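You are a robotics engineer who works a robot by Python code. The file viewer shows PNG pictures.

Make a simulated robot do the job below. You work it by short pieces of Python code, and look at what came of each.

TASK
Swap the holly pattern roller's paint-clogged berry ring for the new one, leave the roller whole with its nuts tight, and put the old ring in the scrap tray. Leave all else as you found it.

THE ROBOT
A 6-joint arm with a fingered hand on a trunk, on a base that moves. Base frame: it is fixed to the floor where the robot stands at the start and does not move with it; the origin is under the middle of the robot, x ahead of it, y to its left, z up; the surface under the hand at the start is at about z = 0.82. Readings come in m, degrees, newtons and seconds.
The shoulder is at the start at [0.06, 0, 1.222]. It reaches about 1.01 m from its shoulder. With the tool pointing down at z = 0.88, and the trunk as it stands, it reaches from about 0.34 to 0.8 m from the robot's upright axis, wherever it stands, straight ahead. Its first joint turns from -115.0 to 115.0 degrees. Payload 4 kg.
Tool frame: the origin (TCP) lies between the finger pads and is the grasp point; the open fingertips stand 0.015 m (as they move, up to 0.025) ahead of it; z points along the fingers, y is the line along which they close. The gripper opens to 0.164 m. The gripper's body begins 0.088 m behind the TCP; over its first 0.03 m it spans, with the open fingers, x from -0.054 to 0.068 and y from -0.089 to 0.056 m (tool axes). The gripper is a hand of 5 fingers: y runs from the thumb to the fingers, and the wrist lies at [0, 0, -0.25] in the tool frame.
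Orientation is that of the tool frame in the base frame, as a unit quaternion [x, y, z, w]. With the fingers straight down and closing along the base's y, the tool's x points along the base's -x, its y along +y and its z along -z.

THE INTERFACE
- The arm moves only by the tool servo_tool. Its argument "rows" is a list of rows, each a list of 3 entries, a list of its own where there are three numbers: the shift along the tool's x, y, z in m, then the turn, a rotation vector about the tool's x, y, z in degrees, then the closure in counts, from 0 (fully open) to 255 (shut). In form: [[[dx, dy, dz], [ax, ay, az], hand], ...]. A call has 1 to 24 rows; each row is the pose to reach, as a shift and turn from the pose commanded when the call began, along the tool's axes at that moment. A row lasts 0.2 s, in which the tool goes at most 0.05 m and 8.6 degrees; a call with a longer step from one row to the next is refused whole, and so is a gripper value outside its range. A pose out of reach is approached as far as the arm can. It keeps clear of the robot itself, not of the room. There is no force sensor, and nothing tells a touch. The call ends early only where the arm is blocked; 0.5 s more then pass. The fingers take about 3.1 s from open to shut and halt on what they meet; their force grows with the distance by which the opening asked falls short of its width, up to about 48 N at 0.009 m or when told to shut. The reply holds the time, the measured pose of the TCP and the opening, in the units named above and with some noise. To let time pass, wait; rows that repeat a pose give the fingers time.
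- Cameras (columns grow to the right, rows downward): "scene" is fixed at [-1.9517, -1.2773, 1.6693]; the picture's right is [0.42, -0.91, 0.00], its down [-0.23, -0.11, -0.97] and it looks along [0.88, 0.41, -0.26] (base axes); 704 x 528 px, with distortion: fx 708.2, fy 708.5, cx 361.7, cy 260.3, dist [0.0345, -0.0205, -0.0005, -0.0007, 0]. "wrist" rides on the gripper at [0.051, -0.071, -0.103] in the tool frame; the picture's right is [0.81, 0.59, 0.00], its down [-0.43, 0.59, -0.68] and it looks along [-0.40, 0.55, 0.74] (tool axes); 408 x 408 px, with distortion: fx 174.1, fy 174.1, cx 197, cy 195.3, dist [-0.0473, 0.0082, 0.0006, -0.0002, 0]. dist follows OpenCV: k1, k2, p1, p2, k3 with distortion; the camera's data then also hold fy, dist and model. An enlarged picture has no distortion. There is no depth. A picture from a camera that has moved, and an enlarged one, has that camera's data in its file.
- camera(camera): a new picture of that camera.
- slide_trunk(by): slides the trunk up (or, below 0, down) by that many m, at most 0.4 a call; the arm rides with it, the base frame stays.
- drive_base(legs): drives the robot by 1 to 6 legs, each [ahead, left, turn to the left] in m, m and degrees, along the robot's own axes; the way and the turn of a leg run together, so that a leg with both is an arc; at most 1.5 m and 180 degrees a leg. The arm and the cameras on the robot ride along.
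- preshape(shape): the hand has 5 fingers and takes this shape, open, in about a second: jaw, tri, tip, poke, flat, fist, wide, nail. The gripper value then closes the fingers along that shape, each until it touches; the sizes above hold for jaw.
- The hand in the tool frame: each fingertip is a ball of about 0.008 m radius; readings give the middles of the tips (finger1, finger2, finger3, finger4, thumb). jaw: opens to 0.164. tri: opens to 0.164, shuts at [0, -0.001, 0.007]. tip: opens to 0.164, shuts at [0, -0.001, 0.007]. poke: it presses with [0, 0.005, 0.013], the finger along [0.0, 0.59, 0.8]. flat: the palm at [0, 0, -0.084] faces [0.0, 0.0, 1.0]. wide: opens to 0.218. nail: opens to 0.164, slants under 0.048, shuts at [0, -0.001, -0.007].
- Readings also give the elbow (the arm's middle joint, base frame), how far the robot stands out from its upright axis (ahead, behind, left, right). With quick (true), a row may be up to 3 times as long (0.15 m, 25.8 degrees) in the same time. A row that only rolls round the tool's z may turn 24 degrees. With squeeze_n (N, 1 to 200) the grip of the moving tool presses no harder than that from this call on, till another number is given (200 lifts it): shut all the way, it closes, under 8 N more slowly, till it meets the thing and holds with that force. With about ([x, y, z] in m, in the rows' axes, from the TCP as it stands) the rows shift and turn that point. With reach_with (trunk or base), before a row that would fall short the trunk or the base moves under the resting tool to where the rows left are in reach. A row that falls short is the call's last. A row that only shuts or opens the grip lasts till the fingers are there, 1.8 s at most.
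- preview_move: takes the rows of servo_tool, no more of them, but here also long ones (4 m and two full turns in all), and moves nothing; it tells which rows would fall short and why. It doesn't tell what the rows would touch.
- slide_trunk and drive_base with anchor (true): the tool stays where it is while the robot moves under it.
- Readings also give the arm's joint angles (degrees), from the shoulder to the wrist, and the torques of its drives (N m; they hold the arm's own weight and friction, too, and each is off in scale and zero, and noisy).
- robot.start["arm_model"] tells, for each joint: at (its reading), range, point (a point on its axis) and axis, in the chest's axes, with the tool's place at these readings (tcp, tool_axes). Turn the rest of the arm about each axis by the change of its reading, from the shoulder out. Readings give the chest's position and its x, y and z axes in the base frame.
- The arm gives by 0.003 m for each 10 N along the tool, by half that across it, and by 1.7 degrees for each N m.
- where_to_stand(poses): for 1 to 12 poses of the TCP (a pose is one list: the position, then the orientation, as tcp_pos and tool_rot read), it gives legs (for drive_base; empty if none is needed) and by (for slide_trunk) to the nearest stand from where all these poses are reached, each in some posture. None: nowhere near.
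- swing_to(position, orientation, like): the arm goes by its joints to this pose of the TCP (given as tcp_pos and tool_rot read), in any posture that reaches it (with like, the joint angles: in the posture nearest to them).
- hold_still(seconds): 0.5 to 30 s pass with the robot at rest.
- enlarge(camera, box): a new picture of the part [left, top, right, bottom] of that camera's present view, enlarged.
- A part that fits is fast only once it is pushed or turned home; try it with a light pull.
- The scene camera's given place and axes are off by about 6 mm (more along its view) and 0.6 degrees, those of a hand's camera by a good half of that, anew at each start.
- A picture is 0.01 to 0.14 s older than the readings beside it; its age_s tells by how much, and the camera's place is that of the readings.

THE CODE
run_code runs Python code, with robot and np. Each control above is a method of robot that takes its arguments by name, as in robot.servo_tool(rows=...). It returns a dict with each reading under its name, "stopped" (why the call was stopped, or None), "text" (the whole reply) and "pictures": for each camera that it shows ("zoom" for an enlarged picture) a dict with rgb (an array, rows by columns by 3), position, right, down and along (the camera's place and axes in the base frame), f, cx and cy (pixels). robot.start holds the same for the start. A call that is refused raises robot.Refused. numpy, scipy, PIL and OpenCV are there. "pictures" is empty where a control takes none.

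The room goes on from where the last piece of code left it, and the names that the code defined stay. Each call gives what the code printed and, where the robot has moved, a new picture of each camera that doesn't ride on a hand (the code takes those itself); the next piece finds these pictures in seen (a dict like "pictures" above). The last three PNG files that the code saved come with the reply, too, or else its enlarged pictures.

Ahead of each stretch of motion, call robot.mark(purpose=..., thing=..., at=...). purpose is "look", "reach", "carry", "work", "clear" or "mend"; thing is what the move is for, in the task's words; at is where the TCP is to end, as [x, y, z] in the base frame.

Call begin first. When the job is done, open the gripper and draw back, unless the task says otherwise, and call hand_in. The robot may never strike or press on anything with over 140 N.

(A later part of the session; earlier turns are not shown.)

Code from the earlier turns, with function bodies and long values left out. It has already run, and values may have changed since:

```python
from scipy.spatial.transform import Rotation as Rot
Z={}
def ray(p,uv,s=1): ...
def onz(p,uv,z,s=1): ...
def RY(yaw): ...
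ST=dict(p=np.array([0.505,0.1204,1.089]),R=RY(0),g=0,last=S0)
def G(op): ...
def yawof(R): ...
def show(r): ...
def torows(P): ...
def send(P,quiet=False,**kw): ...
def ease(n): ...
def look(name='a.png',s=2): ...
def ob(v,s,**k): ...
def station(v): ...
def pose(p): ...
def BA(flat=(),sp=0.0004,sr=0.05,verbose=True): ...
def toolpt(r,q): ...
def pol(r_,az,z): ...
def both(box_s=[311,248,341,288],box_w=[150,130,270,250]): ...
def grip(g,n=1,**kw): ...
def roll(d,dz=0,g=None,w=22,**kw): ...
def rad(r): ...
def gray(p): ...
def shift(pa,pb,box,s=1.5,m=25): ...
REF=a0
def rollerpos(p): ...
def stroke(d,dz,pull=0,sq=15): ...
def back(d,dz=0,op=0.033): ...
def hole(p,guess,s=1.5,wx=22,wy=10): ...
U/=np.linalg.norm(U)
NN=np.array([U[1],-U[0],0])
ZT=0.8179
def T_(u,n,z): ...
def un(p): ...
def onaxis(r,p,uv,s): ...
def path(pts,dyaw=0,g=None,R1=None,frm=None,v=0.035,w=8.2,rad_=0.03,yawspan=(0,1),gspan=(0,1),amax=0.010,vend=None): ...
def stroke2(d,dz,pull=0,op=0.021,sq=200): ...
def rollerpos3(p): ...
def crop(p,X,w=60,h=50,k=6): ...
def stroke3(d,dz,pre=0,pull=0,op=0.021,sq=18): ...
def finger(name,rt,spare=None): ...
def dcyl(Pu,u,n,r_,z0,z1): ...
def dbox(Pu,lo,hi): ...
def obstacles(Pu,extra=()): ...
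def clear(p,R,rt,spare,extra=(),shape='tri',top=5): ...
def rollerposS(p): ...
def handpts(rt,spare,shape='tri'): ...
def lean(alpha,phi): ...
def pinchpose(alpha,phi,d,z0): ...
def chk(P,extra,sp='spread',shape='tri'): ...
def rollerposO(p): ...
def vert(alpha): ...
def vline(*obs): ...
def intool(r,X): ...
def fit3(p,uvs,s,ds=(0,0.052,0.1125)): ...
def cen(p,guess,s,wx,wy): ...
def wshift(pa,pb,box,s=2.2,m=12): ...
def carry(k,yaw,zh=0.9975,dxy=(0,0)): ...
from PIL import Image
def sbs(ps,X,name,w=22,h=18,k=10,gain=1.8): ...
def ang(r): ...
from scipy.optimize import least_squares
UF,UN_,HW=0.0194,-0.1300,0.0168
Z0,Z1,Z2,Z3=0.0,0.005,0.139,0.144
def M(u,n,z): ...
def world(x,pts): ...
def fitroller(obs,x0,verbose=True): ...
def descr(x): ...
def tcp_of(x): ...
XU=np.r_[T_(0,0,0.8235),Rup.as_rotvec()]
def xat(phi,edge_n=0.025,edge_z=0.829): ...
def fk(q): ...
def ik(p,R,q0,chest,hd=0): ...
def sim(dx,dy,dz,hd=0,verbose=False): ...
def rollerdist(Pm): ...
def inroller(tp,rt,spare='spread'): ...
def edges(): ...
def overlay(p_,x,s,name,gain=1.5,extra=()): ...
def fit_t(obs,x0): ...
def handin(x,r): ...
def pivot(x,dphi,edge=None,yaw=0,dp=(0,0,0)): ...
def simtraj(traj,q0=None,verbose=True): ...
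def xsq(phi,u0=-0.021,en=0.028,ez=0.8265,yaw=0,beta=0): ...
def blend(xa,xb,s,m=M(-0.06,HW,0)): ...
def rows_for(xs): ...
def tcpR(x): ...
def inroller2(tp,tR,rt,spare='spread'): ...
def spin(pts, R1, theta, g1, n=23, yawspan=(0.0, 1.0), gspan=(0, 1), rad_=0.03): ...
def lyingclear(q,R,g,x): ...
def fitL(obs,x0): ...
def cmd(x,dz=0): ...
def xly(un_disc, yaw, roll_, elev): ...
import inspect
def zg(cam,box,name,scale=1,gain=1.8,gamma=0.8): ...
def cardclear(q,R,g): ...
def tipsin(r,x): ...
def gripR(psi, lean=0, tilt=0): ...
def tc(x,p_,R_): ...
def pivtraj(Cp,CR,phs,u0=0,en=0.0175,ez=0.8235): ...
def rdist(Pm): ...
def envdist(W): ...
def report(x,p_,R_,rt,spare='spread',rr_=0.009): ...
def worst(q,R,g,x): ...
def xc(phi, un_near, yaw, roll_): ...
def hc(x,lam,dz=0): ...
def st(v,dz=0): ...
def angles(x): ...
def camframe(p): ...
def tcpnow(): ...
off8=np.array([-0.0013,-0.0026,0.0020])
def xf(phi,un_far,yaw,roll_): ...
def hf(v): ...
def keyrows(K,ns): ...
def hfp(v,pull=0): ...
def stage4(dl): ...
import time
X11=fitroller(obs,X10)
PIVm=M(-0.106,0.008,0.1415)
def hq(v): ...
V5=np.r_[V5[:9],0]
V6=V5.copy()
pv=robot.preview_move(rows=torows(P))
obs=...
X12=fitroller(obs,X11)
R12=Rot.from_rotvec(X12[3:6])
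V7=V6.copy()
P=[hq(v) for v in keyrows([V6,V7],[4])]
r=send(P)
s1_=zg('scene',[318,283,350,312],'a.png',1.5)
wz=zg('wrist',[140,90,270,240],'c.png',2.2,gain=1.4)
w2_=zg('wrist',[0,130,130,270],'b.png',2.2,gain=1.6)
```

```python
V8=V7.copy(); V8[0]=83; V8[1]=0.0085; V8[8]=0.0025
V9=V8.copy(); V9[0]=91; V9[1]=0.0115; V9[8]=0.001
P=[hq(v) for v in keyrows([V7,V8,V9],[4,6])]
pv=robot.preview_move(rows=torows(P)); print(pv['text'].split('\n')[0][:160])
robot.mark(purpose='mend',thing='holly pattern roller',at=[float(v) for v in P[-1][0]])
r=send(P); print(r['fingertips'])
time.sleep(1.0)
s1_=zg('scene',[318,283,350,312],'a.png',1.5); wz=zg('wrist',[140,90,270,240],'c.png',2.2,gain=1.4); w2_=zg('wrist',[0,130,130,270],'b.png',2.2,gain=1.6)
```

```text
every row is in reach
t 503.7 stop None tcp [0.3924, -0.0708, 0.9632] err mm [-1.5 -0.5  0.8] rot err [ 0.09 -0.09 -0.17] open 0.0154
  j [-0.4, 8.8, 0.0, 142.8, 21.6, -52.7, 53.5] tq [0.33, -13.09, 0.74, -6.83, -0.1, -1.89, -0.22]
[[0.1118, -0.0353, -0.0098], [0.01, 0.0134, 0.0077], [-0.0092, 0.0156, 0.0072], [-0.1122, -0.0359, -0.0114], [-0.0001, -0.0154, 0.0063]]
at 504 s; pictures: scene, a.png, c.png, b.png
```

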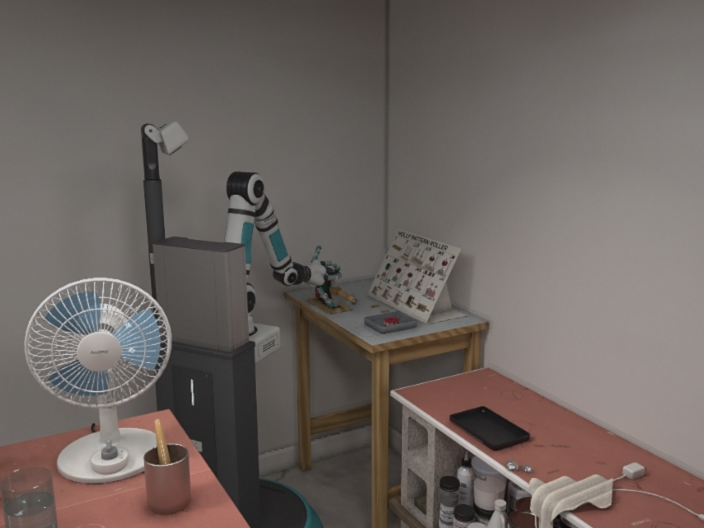

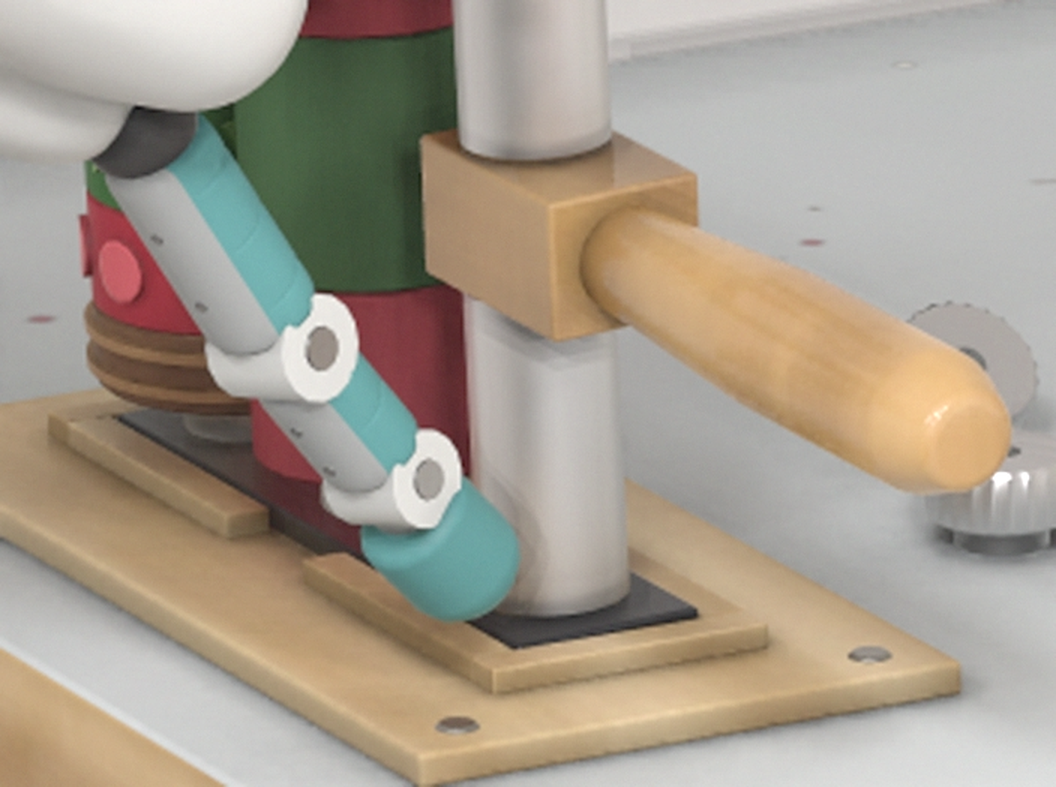

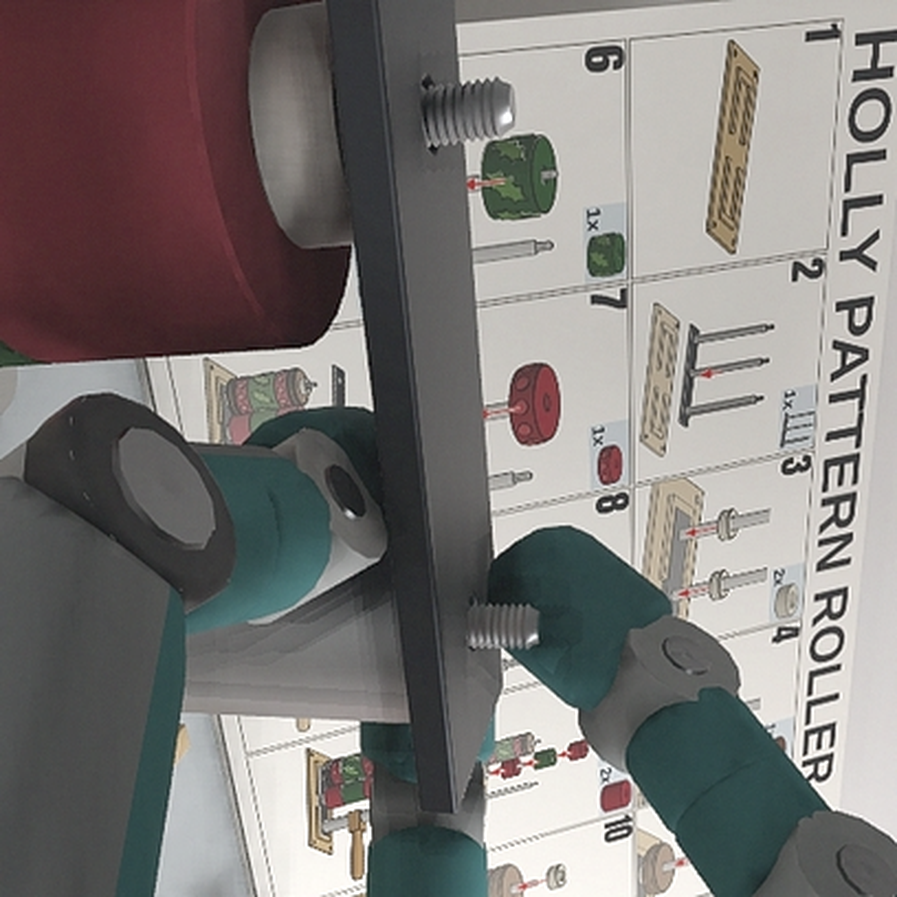

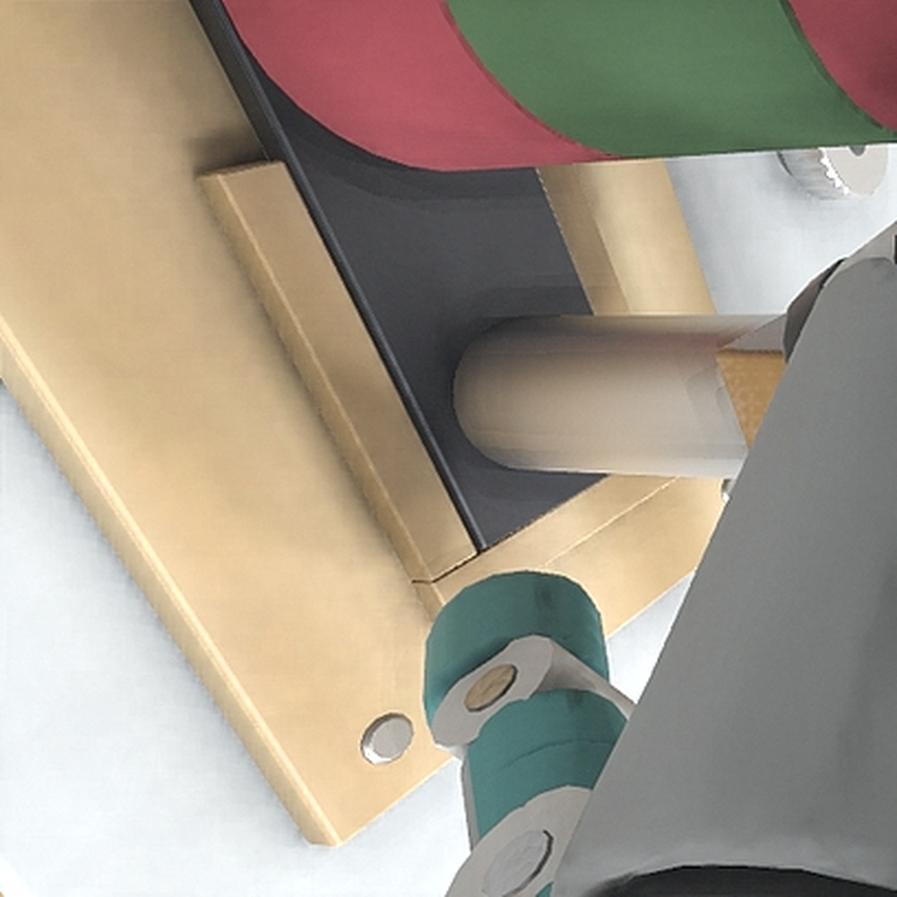

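```python
obs=[(s1_,1.5,(UF,-HW,Z1),(117,417)),(s1_,1.5,(UN_,-HW,Z1),(512,647)),(s1_,1.5,(UN_,HW,Z1),(697,612)),
(wz,2.2,(-0.052,0,0.1535),(513,107)),(wz,2.2,(-0.112,0,0.1535),(538,626)),(w2_,2.2,(UN_,-HW,Z1),(484,549))]
X13=fitroller(obs,XU); descr(X13); print(tipsin(r,X13)); print(tipsin(r,XU))
R13=Rot.from_rotvec(X13[3:6]); offn=np.array([-0.0015,-0.0022,0.001])
pin=R13.inv().apply(ST['p']+offn-X13[:3]); Rin=R13.inv()*ST['R']
print(np.round(pin*[1000,-1000,1000],1),np.round((Rin*gripR(30,0,0).inv()).as_rotvec(degrees=True),1))
for d,rt in [((0,0,0),0.016),((0,0,0),0.024),((-0.001,0,-0.002),0.028),((-0.002,0,-0.002),0.029)]:
    for dn in (0,-0.01,-0.02,-0.03,-0.04):
        L_=report(X13,pin+M(d[0],d[1]+dn,d[2]),Rin,rt)
        print(d,rt,dn,[(l[0],l[2][0]) for l in L_ if l[0] in('f2','f3','f4','th')])
```

```text
res mm [-0.  -0.2  1.   0.   0.3 -0.4 -0.1 -0.   0.3 -0.2 -1.6  0.2]
u axis [ 1.      0.     -0.0025]
rod axis [ 0.0025 -0.0332  0.9994]
bot far +n [ 17.9  16.7 825.3]
bot near +n [-131.5   16.7  825.7]
bot far -n [ 17.9 -16.9 824.2]
bot near -n [-131.5  -16.9  824.5]
top far [ 18.2  -4.9 968.6]
top near [-131.2   -4.9  969. ]
[[ -29.2  -15.4  224. ]
 [-111.8   14.4  151. ]
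 [-122.8   13.9  135.1]
 [-134.1  -26.9   26.4]
 [ -93.1    2.   130.3]]
[[ -30.1  -22.9  224.7]
 [-112.9    9.3  153. ]
 [-123.9    9.4  137.1]
 [-135.6  -27.8   27.1]
 [ -94.3   -2.4  131.8]]
[-109.1    2.8  138.3] [12.8 -2.3 18. ]
(0, 0, 0) 0.016 0 [('f2', (-2.4, 'bar')), ('f3', (-4.5, 'post')), ('f4', (12.3, 'post')), ('th', (-2.9, 'post'))]
(0, 0, 0) 0.016 -0.01 [('f2', (-7.7, 'stud3')), ('f3', (-10.7, 'post')), ('f4', (14.7, 'rim')), ('th', (-2.1, 'post'))]
(0, 0, 0) 0.016 -0.02 [('f2', (-6.4, 'stud3')), ('f3', (-9.6, 'post')), ('f4', (17.2, 'plate')), ('th', (-0.1, 'bar'))]
(0, 0, 0) 0.016 -0.03 [('f2', (-2.4, 'bar')), ('f3', (-4.0, 'bar')), ('f4', (17.5, 'plate')), ('th', (4.3, 'bar'))]
(0, 0, 0) 0.016 -0.04 [('f2', (1.9, 'bar')), ('f3', (1.7, 'bar')), ('f4', (21.0, 'plate')), ('th', (12.8, 'bar'))]
(0, 0, 0) 0.024 0 [('f2', (4.5, 'bar')), ('f3', (-2.6, 'bar')), ('f4', (12.3, 'post')), ('th', (2.7, 'ink'))]
(0, 0, 0) 0.024 -0.01 [('f2', (-2.3, 'stud3')), ('f3', (-2.9, 'post')), ('f4', (14.7, 'rim')), ('th', (3.3, 'bar'))]
(0, 0, 0) 0.024 -0.02 [('f2', (-4.5, 'stud3')), ('f3', (-3.4, 'post')), ('f4', (17.2, 'plate')), ('th', (3.6, 'bar'))]
(0, 0, 0) 0.024 -0.03 [('f2', (2.3, 'stud3')), ('f3', (-2.6, 'bar')), ('f4', (17.5, 'plate')), ('th', (8.8, 'bar'))]
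(0, 0, 0) 0.024 -0.04 [('f2', (5.8, 'bar')), ('f3', (0.7, 'bar')), ('f4', (21.0, 'plate')), ('th', (17.0, 'bar'))]
(-0.001, 0, -0.002) 0.028 0 [('f2', (6.0, 'bar')), ('f3', (1.1, 'bar')), ('f4', (10.7, 'rim')), ('th', (0.7, 'ink'))]
(-0.001, 0, -0.002) 0.028 -0.01 [('f2', (0.6, 'stud3')), ('f3', (1.1, 'bar')), ('f4', (12.8, 'rim')), ('th', (2.7, 'ink'))]
(-0.001, 0, -0.002) 0.028 -0.02 [('f2', (-2.2, 'stud3')), ('f3', (1.1, 'bar')), ('f4', (15.2, 'plate')), ('th', (7.1, 'ink'))]
(-0.001, 0, -0.002) 0.028 -0.03 [('f2', (2.8, 'stud3')), ('f3', (1.1, 'bar')), ('f4', (15.5, 'plate')), ('th', (12.5, 'bar'))]
(-0.001, 0, -0.002) 0.028 -0.04 [('f2', (6.7, 'bar')), ('f3', (2.8, 'bar')), ('f4', (19.3, 'plate')), ('th', (20.1, 'bar'))]
(-0.002, 0, -0.002) 0.029 0 [('f2', (6.9, 'bar')), ('f3', (2.2, 'bar')), ('f4', (10.7, 'rim')), ('th', (1.0, 'ink'))]
(-0.002, 0, -0.002) 0.029 -0.01 [('f2', (2.1, 'stud3')), ('f3', (2.2, 'bar')), ('f4', (12.9, 'rim')), ('th', (3.0, 'ink'))]
(-0.002, 0, -0.002) 0.029 -0.02 [('f2', (-0.7, 'stud3')), ('f3', (2.2, 'bar')), ('f4', (15.2, 'plate')), ('th', (7.4, 'ink'))]
(-0.002, 0, -0.002) 0.029 -0.03 [('f2', (3.6, 'stud3')), ('f3', (2.2, 'bar')), ('f4', (15.5, 'plate')), ('th', (13.1, 'bar'))]
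(-0.002, 0, -0.002) 0.029 -0.04 [('f2', (7.4, 'bar')), ('f3', (3.7, 'bar')), ('f4', (19.3, 'plate')), ('th', (20.7, 'bar'))]
at 504 s; pictures: none, as the robot has not moved
```

```python
def exitrow(du,dn,da,rt,pitch=0):
    p_=ST['p']+U*du+NN*dn+[0,0,da]; R_=Rot.from_rotvec(-U*np.radians(pitch))*ST['R']
    return (p_,R_,G(2*(rt-0.008)))
print(np.round(exitrow(0,0,0,0.02,10)[1].apply([0,0,1]),2),np.round(ST['R'].apply([0,0,1]),2))
K=[(-0.0005,0.002,-0.0005,0.022,0),(-0.0012,0.002,-0.001,0.029,0),(-0.0012,0.002,-0.001,0.029,0),(-0.002,-0.003,-0.0005,0.031,0),(-0.003,-0.011,0.0005,0.034,0),(-0.004,-0.021,0.002,0.037,1),(-0.005,-0.032,0.005,0.040,3),(-0.005,-0.042,0.010,0.040,6),(-0.005,-0.049,0.018,0.040,9),(-0.005,-0.052,0.026,0.040,11)]
P=[exitrow(*k) for k in K]
off=offn
for q in P: print(worst(*q,XU),worst(*q,X13))
pv=robot.preview_move(rows=torows(P)); print(pv['text'].split('\n')[0][:260])
```

```text
[ 0.95 -0.3  -0.02] [ 0.94 -0.29 -0.18]
((-5.7, 'bar'), 'f3') ((-3.6, 'bar'), 'f3')
((-1.1, 'bar'), 'f3') ((-1.3, 'ink'), 'th')
((-1.1, 'bar'), 'f3') ((-1.3, 'ink'), 'th')
((0.7, 'ink'), 'th') ((-1.4, 'ink'), 'th')
((3.0, 'ink'), 'th') ((-0.0, 'ink'), 'th')
((7.4, 'bar'), 'f3') ((4.7, 'ink'), 'th')
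((10.8, 'bar'), 'f3') ((9.7, 'bar'), 'f3')
((12.4, 'bar'), 'f3') ((9.9, 'bar'), 'f3')
((17.2, 'bar'), 'f3') ((13.5, 'bar'), 'f3')
((22.6, 'bar'), 'f3') ((18.8, 'bar'), 'f3')
would fall short: row 7, 8, 9, 10 (row 7: joint 3 at its end (1 is at the shoulder); short by 0.008 m and 1.0 degrees; no clear posture reaches the last pose from here; it does with the base -0.071 m ahead and 0.071 to the left; it does with the tool turned by
at 504 s; pictures: scene
```

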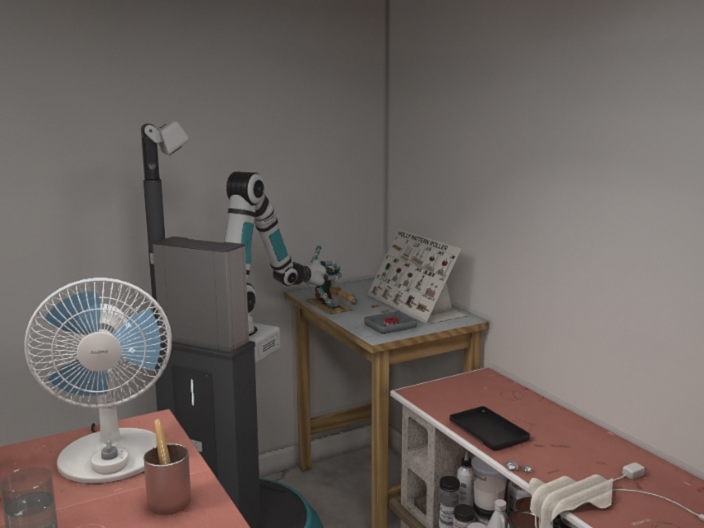

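```python
K=[(-0.0005,0.002,-0.0005,0.022,0),(-0.0012,0.002,-0.001,0.0285,0),(-0.0012,0.002,-0.001,0.0285,0),(-0.002,-0.003,-0.001,0.030,0),(-0.003,-0.011,-0.0005,0.033,-1),(-0.004,-0.021,0.001,0.036,-5),(-0.005,-0.031,0.003,0.040,-11),(-0.005,-0.040,0.010,0.040,-17),(-0.005,-0.046,0.022,0.040,-22),(-0.005,-0.048,0.034,0.040,-25)]
P=[exitrow(*k) for k in K]
for q in P: print(worst(*q,XU),worst(*q,X13))
pv=robot.preview_move(rows=torows(P)); print(pv['text'].split('\n')[0][:260])
if pv['text'].startswith('every'):
    robot.mark(purpose='clear',thing='holly pattern roller',at=[float(v) for v in P[-1][0]])
    r=send(P); print(r['fingertips'])
    s1_=zg('scene',[318,283,350,312],'a.png',1.5); sA=zg('scene',[305,250,390,318],'b.png',1.5); wA=look('c.png',2.2)
```

```text
((-5.7, 'bar'), 'f3') ((-3.6, 'bar'), 'f3')
((-1.5, 'bar'), 'f3') ((-0.9, 'ink'), 'th')
((-1.5, 'bar'), 'f3') ((-0.9, 'ink'), 'th')
((0.4, 'bar'), 'f3') ((-0.6, 'ink'), 'th')
((3.7, 'ink'), 'th') ((0.7, 'ink'), 'th')
((7.3, 'bar'), 'f3') ((6.3, 'ink'), 'th')
((12.0, 'bar'), 'f3') ((11.3, 'bar'), 'f3')
((13.2, 'bar'), 'f3') ((10.5, 'bar'), 'f3')
((17.4, 'bar'), 'f3') ((13.4, 'bar'), 'f3')
((22.7, 'bar'), 'f3') ((18.6, 'bar'), 'f3')
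every row is in reach
t 506.6 stop None tcp [0.3508, -0.0472, 0.9988] err mm [-1.1 -0.8  2.4] rot err [-0.17  0.02 -0.  ] open 0.065
  j [-0.5, -11.3, 0.0, 139.4, 73.6, -12.0, 7.3] tq [0.36, -7.47, 0.83, -8.85, 0.08, -0.58, -0.09]
[[0.1109, -0.0354, -0.0089], [0.0246, 0.0325, 0.0077], [-0.023, 0.032, 0.0056], [-0.1131, -0.0362, -0.0103], [0.0004, -0.0398, 0.0058]]
at 507 s; pictures: scene, a.png, b.png, c.png
```

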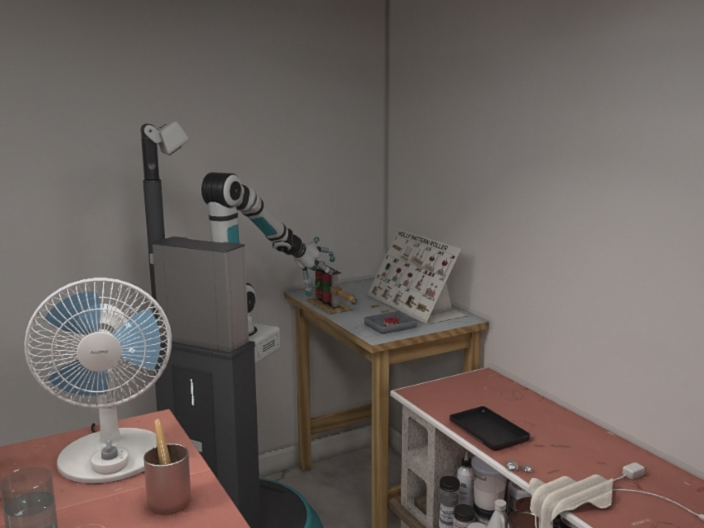

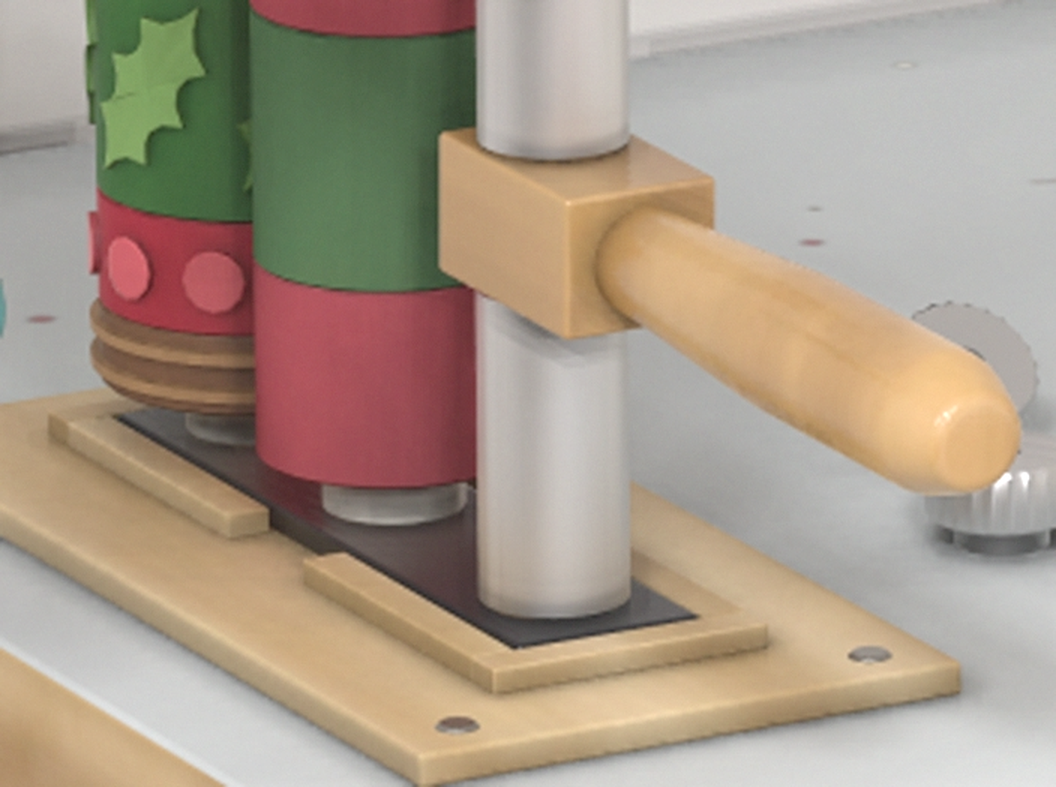

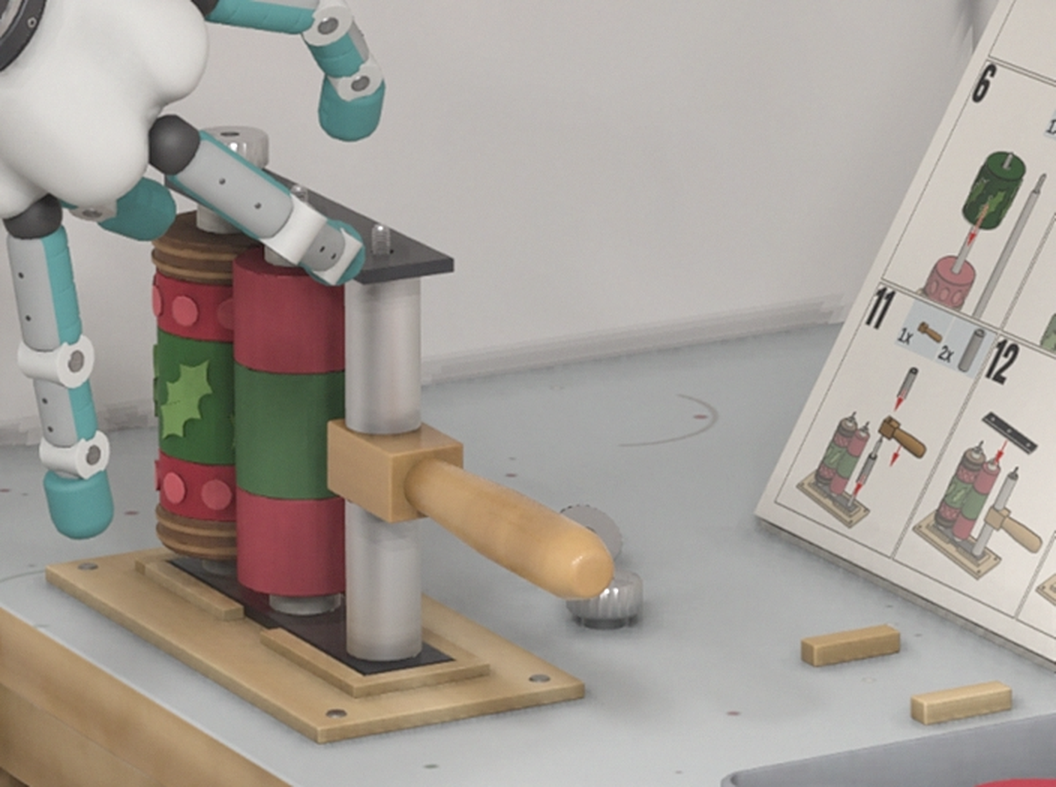

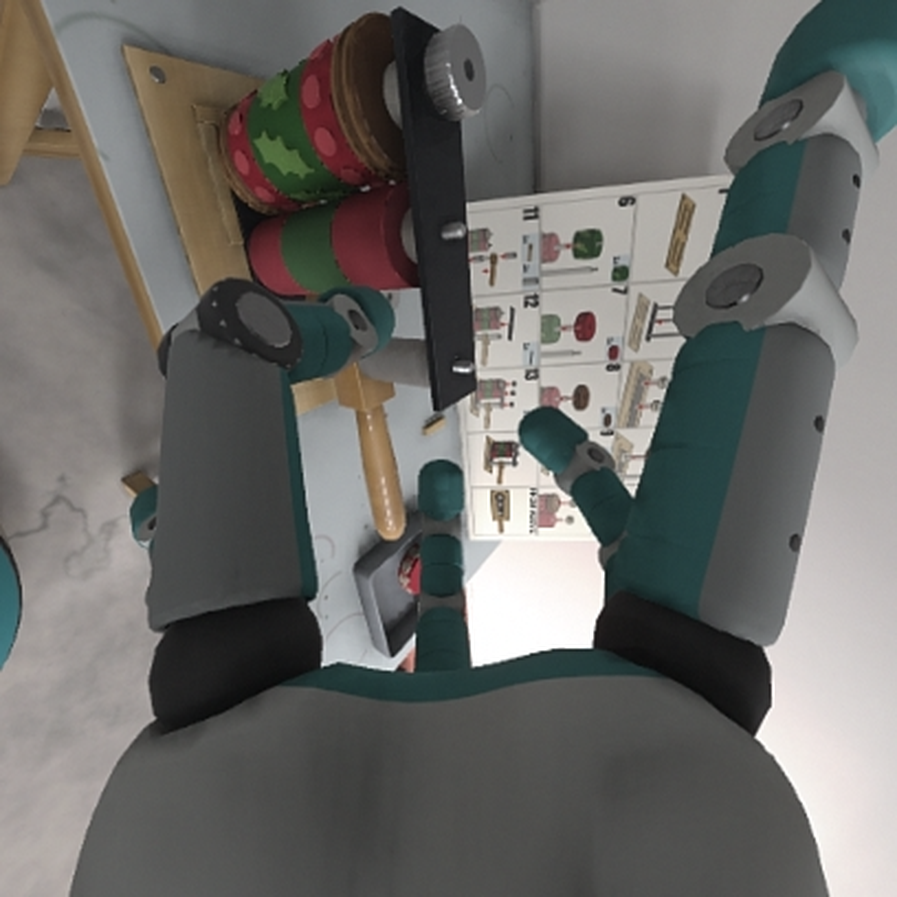

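```python
for nme in ['K0','K1','K2','K3']:
    k=globals()[nme]
    if isinstance(k,dict) and 'fingertips' in k: print(nme,k['time_s'],k['tcp_pos'],k['joint angles'],k['joint torques'],k['opening'],rad(k),ang(k))
    else: print(nme,type(k),list(k.keys()) if isinstance(k,dict) else '')
print(type(Z),list(Z.keys()) if isinstance(Z,dict) else len(Z)); print(type(REF)); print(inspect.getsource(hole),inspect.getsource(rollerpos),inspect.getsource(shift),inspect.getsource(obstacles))
s0=robot.start['pictures']['scene']; Image.fromarray(np.asarray(s0['rgb']).astype(np.uint8)[250:335,300:430]).resize((1040,680),Image.LANCZOS).save('a.png')
sc=robot.camera(camera='scene')['pictures']['scene']; Image.fromarray(np.asarray(sc['rgb']).astype(np.uint8)[250:335,300:430]).resize((1040,680),Image.LANCZOS).save('b.png')
```

```text
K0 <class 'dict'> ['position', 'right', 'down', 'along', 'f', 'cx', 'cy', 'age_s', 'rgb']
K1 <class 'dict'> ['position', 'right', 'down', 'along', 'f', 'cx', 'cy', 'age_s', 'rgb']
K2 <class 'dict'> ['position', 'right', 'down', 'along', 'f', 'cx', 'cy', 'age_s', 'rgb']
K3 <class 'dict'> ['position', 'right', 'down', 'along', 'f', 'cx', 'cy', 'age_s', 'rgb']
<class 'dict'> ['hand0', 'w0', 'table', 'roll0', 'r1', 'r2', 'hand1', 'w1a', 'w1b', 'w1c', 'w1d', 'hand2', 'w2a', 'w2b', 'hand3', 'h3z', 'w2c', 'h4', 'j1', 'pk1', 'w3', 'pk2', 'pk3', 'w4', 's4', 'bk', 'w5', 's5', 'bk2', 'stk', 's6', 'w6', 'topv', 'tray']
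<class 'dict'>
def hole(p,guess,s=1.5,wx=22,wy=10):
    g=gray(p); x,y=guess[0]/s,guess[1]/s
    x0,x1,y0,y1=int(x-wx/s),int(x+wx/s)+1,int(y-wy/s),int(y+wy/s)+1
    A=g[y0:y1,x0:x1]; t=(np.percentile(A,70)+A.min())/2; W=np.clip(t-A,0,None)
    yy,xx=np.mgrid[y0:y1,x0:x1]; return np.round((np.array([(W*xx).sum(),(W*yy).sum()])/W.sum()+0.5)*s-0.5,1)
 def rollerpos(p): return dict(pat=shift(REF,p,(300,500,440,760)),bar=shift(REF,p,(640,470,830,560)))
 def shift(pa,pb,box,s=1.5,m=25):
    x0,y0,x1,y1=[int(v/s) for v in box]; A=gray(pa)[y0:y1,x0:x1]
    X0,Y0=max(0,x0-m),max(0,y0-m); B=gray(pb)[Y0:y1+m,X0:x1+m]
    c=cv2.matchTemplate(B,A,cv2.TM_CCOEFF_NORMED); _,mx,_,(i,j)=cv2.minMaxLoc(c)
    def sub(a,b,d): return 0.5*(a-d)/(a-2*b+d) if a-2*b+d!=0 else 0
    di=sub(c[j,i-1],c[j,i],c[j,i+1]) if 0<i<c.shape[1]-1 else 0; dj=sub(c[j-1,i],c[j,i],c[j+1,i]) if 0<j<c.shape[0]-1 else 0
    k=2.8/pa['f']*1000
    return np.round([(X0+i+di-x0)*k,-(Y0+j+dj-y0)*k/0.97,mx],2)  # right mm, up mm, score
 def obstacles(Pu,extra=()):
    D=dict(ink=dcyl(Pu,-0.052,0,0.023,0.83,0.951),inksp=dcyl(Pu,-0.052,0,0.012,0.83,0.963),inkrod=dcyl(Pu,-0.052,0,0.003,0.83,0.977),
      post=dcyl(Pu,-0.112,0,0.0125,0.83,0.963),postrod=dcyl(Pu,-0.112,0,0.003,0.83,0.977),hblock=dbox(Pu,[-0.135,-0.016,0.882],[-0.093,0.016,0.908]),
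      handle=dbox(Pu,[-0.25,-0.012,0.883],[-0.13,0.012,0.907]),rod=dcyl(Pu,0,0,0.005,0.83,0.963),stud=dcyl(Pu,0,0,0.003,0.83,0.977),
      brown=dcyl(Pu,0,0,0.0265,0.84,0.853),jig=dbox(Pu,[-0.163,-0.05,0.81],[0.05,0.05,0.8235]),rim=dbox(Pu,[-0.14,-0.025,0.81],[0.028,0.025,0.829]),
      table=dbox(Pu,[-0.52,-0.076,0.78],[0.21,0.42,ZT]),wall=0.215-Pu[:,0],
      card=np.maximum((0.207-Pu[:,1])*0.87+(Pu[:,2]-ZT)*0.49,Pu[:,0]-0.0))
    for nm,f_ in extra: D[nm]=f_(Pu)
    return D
at 507 s; pictures: a.png, b.png
```

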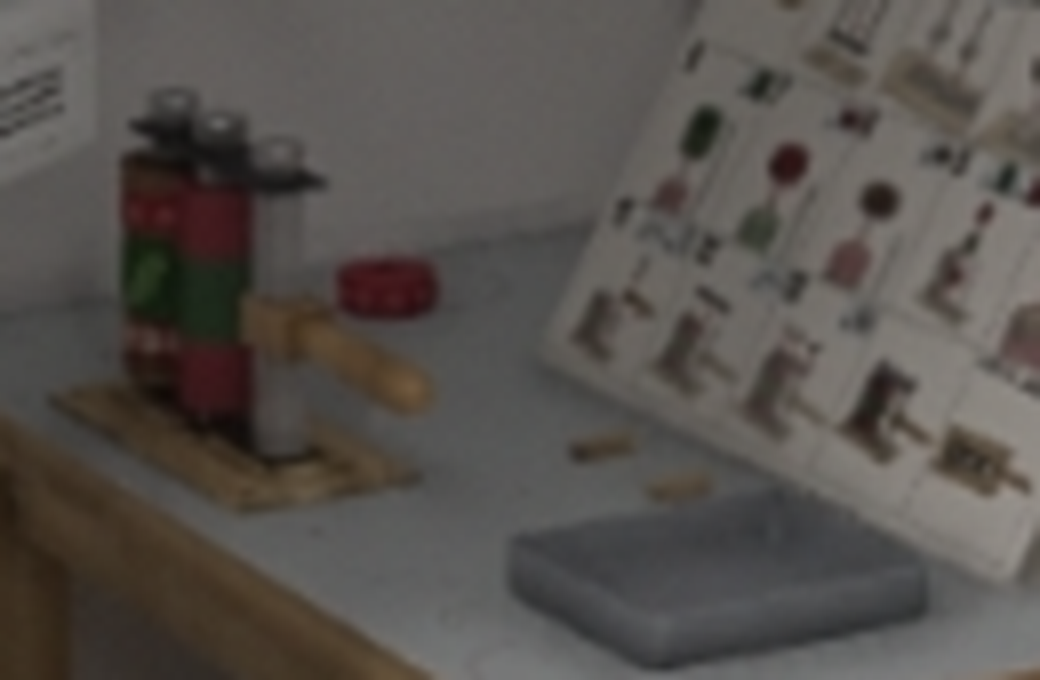

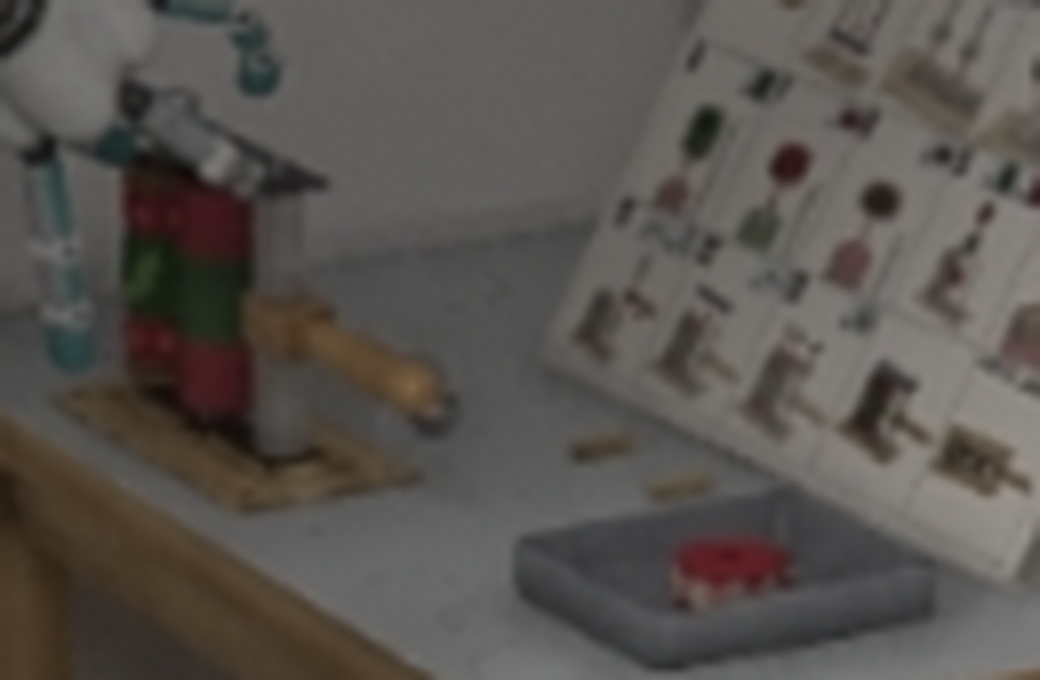

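```python
robot.mark(purpose='mend',thing='thumb nuts',at=[0.571,-0.047,1.219])
r=robot.slide_trunk(by=0.22); print(r['stopped'],r['tcp_pos'],r['chest position'])
r=robot.drive_base(legs=[[0.22,0,0]]); print(r['text'])
wA=look('c.png',2.2); sA=zg('scene',[345,286,365,306],'a.png',1.5)
```

```text
None [0.351, -0.0486, 1.2171] [-0.2234, 0.0022, 1.2191]
time_s: 512.0
tcp_pos: [0.5749, -0.0478, 1.2186]
tool_rot: [0.882, 0.026, 0.453, 0.128]
opening: 0.065
shape: tri
fingertips: [[0.1109, -0.0354, -0.0089], [0.0246, 0.0325, 0.0077], [-0.023, 0.032, 0.0056], [-0.1131, -0.0362, -0.0103], [0.0004, -0.0398, 0.0058]]
joint angles: [-0.5, -11.7, 0.0, 139.1, 76.8, -12.0, 4.1]
joint torques: [0.91, -7.56, 0.84, -8.56, 0.01, -0.46, -0.05]
elbow: [0.0274, -0.0017, 1.5742]
trunk travel left (down, up): [-0.748, 0.242]
robot x, y, heading: [0.0015, 0.0021, -0.1]
stands out: [0.644, 0.351, 0.31, 0.308]
chest position: [0.0021, 0.0003, 1.2197]
chest axes: [[1.0, -0.0059, -0.0007], [0.0059, 1.0, -0.0008], [0.0007, 0.0008, 1.0]]
at 512 s; pictures: scene, c.png, a.png
```

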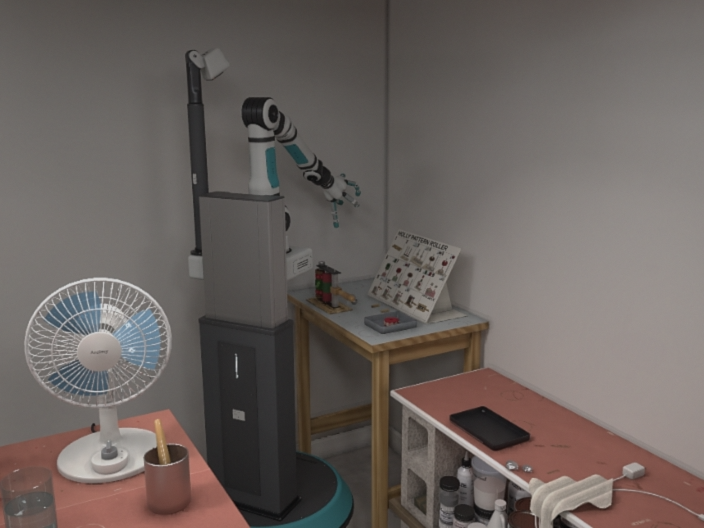

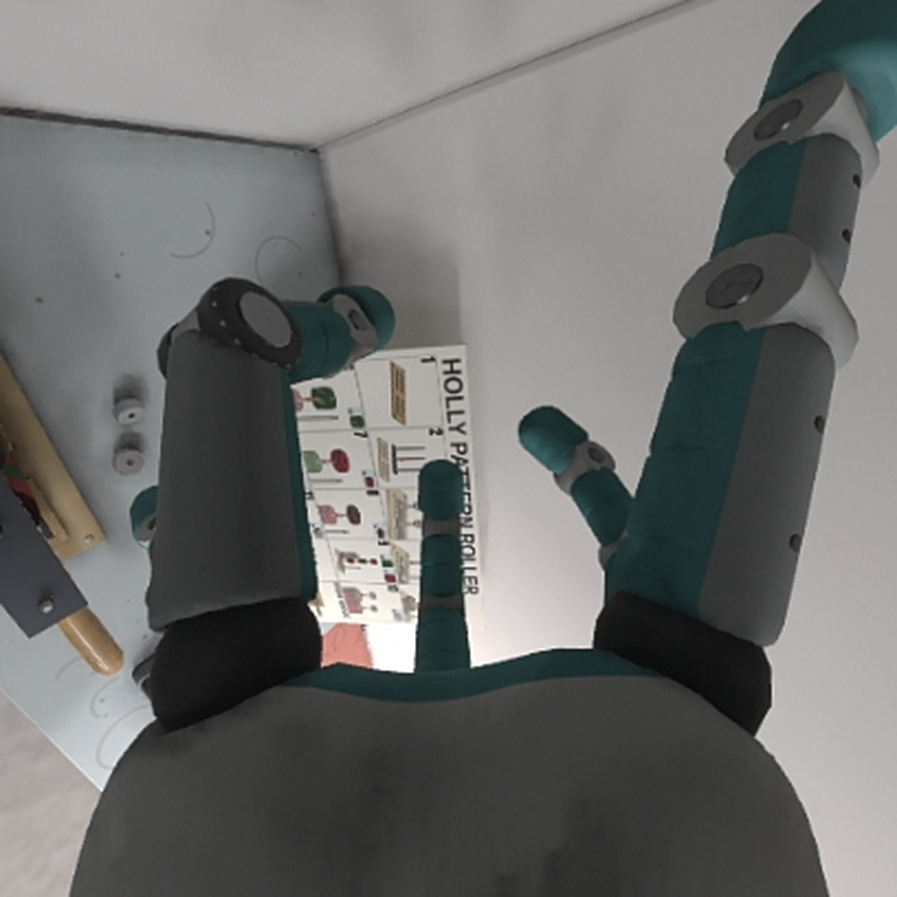

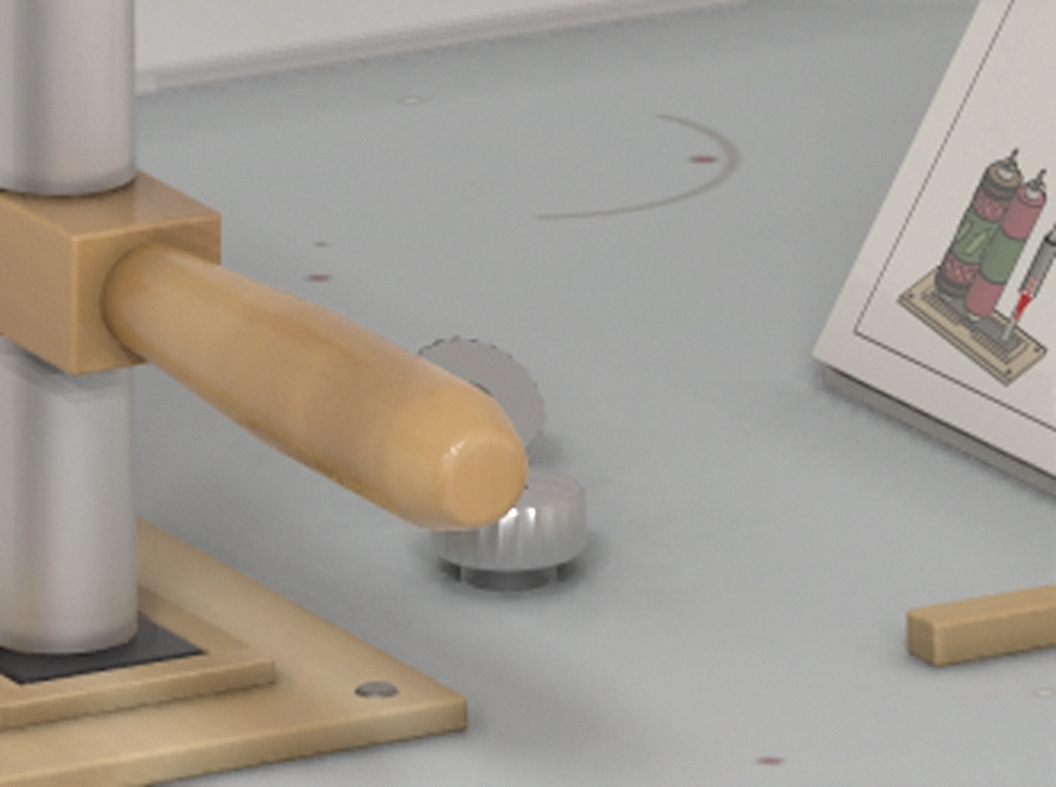

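```python
wn=zg('wrist',[30,168,86,224],'a.png',2.2,gain=1.6)
CH=np.array(r['chest position']); q0=np.array(r['joint angles'])
tgt=T_(-0.05,0.112,1.07)
q1,e=ik(tgt,RY(45),[10,10,0,110,0,60,-145],CH,0.3); print(np.round(q1),e)
for s in np.linspace(0,1,9):
    p_,R_,_=fk(q0+(q1-q0)*s); p_=p_+CH
    print(np.round(un(p_)*1000),np.round(R_.apply([0,0,1]),2),clear(p_,R_,0.09,'spread',[],'jaw',top=1))
```

```text
[  11.   16.    0.  114.   -0.   50. -146.] 7.633331235512438e-14
[  16.  131. 1220.] [ 0.81 -0.19 -0.56] [(112.7, 'th', 'wall')]
[  43.  135. 1212.] [ 0.81 -0.08 -0.59] [(78.3, 'f1', 'wall')]
[  62.  135. 1197.] [ 0.77  0.02 -0.64] [(62.9, 'f1', 'wall')]
[  71.  130. 1176.] [ 0.7   0.1  -0.71] [(58.3, 'f2', 'wall')]
[  68.  124. 1152.] [ 0.6   0.15 -0.79] [(54.4, 'f2', 'wall')]
[  54.  119. 1127.] [ 0.47  0.16 -0.87] [(80.6, 'f3', 'wall')]
[  28.  114. 1103.] [ 0.32  0.14 -0.94] [(89.8, 'f3', 'wall')]
[  -8.  112. 1084.] [ 0.16  0.09 -0.98] [(84.0, 'f2', 'stud')]
[ -52.  113. 1070.] [-0. -0. -1.] [(82.6, 'f2', 'postrod')]
at 512 s; pictures: a.png
```

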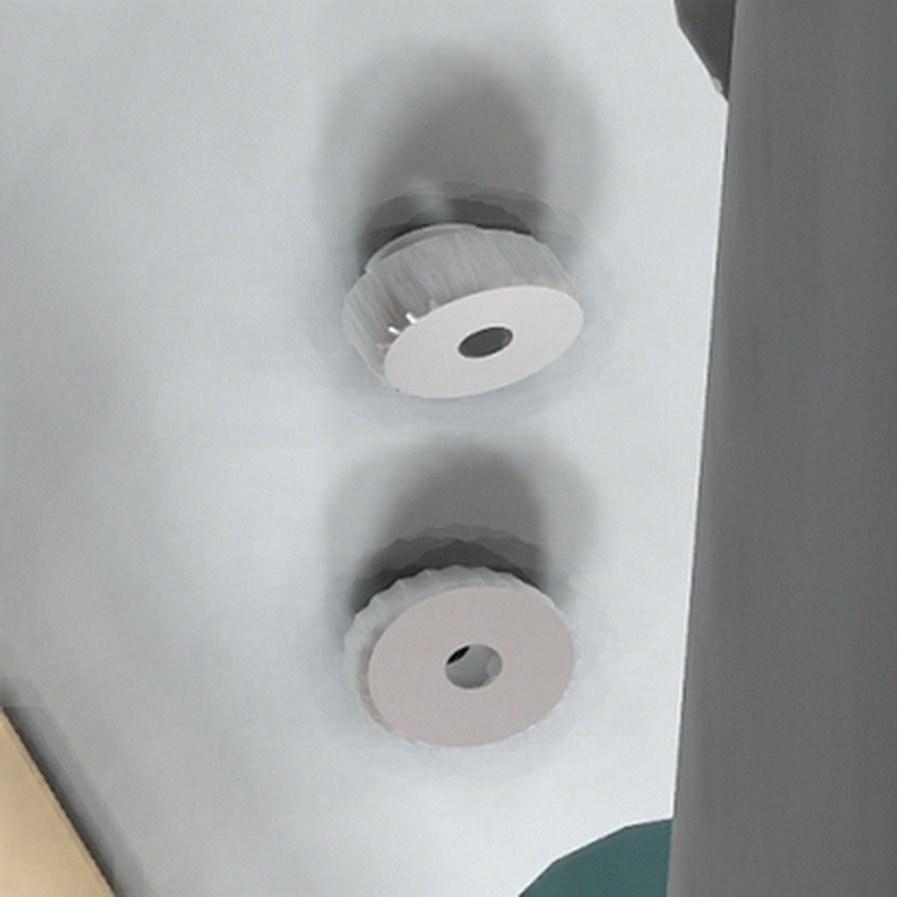

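```python
def fitface(p,s,pts,hole_,zc,x0):
    def f(v):
        c_=onz(p,hole_,zc,s); ax=Rot.from_euler('yz',[v[0],v[1]],degrees=True).apply([0,0,1]); o=[]
        for q in pts:
            o_,d_=ray(p,q,s); X=o_+d_*((c_-o_)@ax)/(d_@ax); o.append((np.linalg.norm(X-c_)-v[2]/1000)*1000)
        return o
    o=least_squares(f,x0); return onz(p,hole_,zc,s),o.x,np.round(o.fun,1)
c2,v2,e2=fitface(wn,2.2,[(385,368),(583,318),(525,286),(440,398),(450,299),(530,377),(402,330)],(486,342),ZT+0.0165,[50,-125,11.7])
c3=onz(wn,(473,666),0.8347,2.2)
print(np.round(un(c2)*1000,1),v2,e2,np.round(un(c3)*1000,1),'dir -U =',np.degrees(np.arctan2(-U[1],-U[0])))
print([round(float(np.linalg.norm(onz(wn,q,0.8347,2.2)-c3)*1000),1) for q in [(369,680),(574,655),(490,587),(455,746)]])
robot.mark(purpose='mend',thing='thumb nut',at=[float(v) for v in c2+[0,0,0.012]])
r=robot.preshape(shape='jaw'); print(r['opening'])
yw2=v2[1]+180-18
tgt=np.r_[c2[:2],1.06]; q1,e=ik(tgt,RY(yw2),[10,10,0,110,0,60,-145],CH,0.3); print(yw2,np.round(q1))
r=robot.swing_to(position=[float(v) for v in tgt],orientation=[float(v) for v in RY(yw2).as_quat()],like=[float(v) for v in q1]); print(r['text'])
ST['p'],ST['R'],ST['g']=tgt.copy(),RY(yw2),0; show(r)
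wA=look('c.png',2.2)
```

```text
[-43.  115.5 834.4] [  40.3871 -129.7617   12.0227] [-0.   0.  -0.1  0.1  0.2 -0.1 -0.1] [-87.8  96.9 834.7] dir -U = -125.56760712494507
[12.0, 12.2, 12.0, 12.1]
0.1564
32.23830130142076 [  11.   17.    0.  113.   -0.   49. -133.]
time_s: 517.0
tcp_pos: [0.5269, -0.0849, 1.0617]
tool_rot: [-0.279, 0.96, 0.001, 0.0]
opening: 0.163
shape: jaw
fingertips: [[0.0854, -0.0287, 0.0055], [0.0537, 0.0733, 0.0073], [-0.0528, 0.0722, 0.0075], [-0.0857, -0.0279, 0.0063], [-0.0001, -0.0901, 0.006]]
joint angles: [10.2, 16.9, 0.0, 113.8, 0.3, 49.3, -133.1]
joint torques: [1.22, -15.6, 0.59, -7.53, 0.28, 0.03, -0.13]
elbow: [0.2012, -0.0279, 1.5454]
trunk travel left (down, up): [-0.748, 0.242]
robot x, y, heading: [0.0016, 0.0021, -0.1]
stands out: [0.624, 0.351, 0.31, 0.308]
chest position: [0.0033, 0.0002, 1.2189]
chest axes: [[1.0, -0.0059, -0.0012], [0.0059, 1.0, -0.0006], [0.0012, 0.0006, 1.0]]
t 517.0 stop None tcp [0.5269, -0.0849, 1.0617] err mm [-0.   1.1  1.7] rot err [0.11 0.03 0.17] open 0.163
  j [10.2, 16.9, 0.0, 113.8, 0.3, 49.3, -133.1] tq [1.22, -15.6, 0.59, -7.53, 0.28, 0.03, -0.13]
at 517 s; pictures: scene, c.png
```

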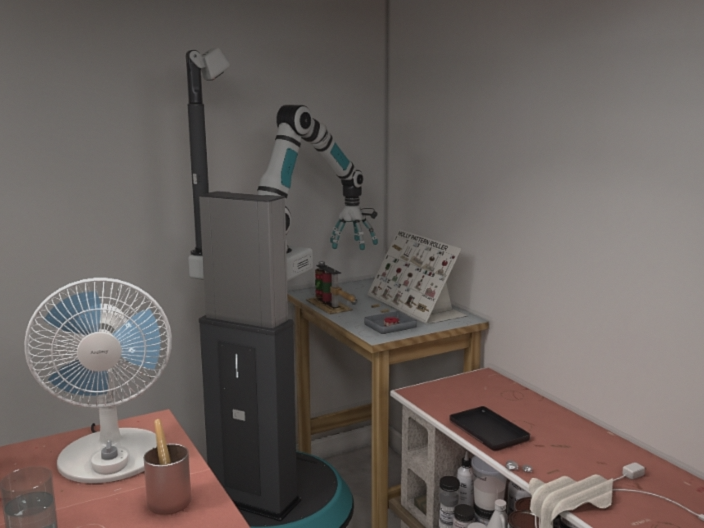

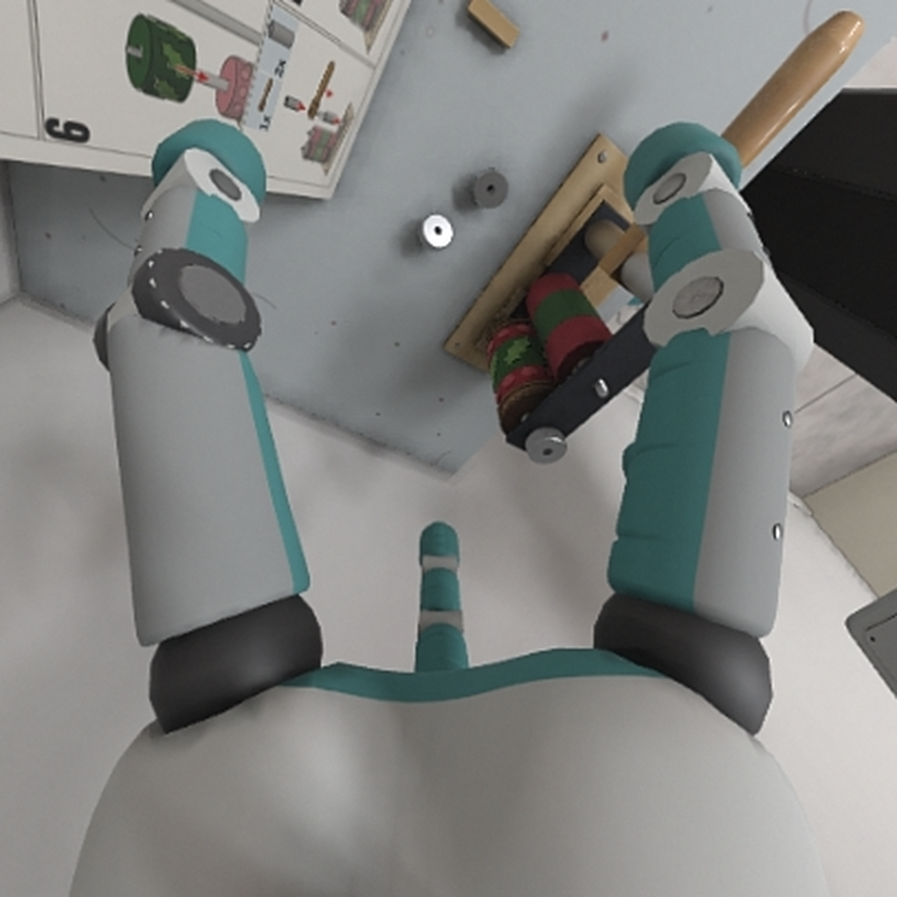

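```python
wn2=zg('wrist',[182,68,238,124],'a.png',2.2,gain=1.2)
sA=zg('scene',[345,286,365,306],'b.png',1.5)
```

```text
at 517 s; pictures: a.png, b.png
```

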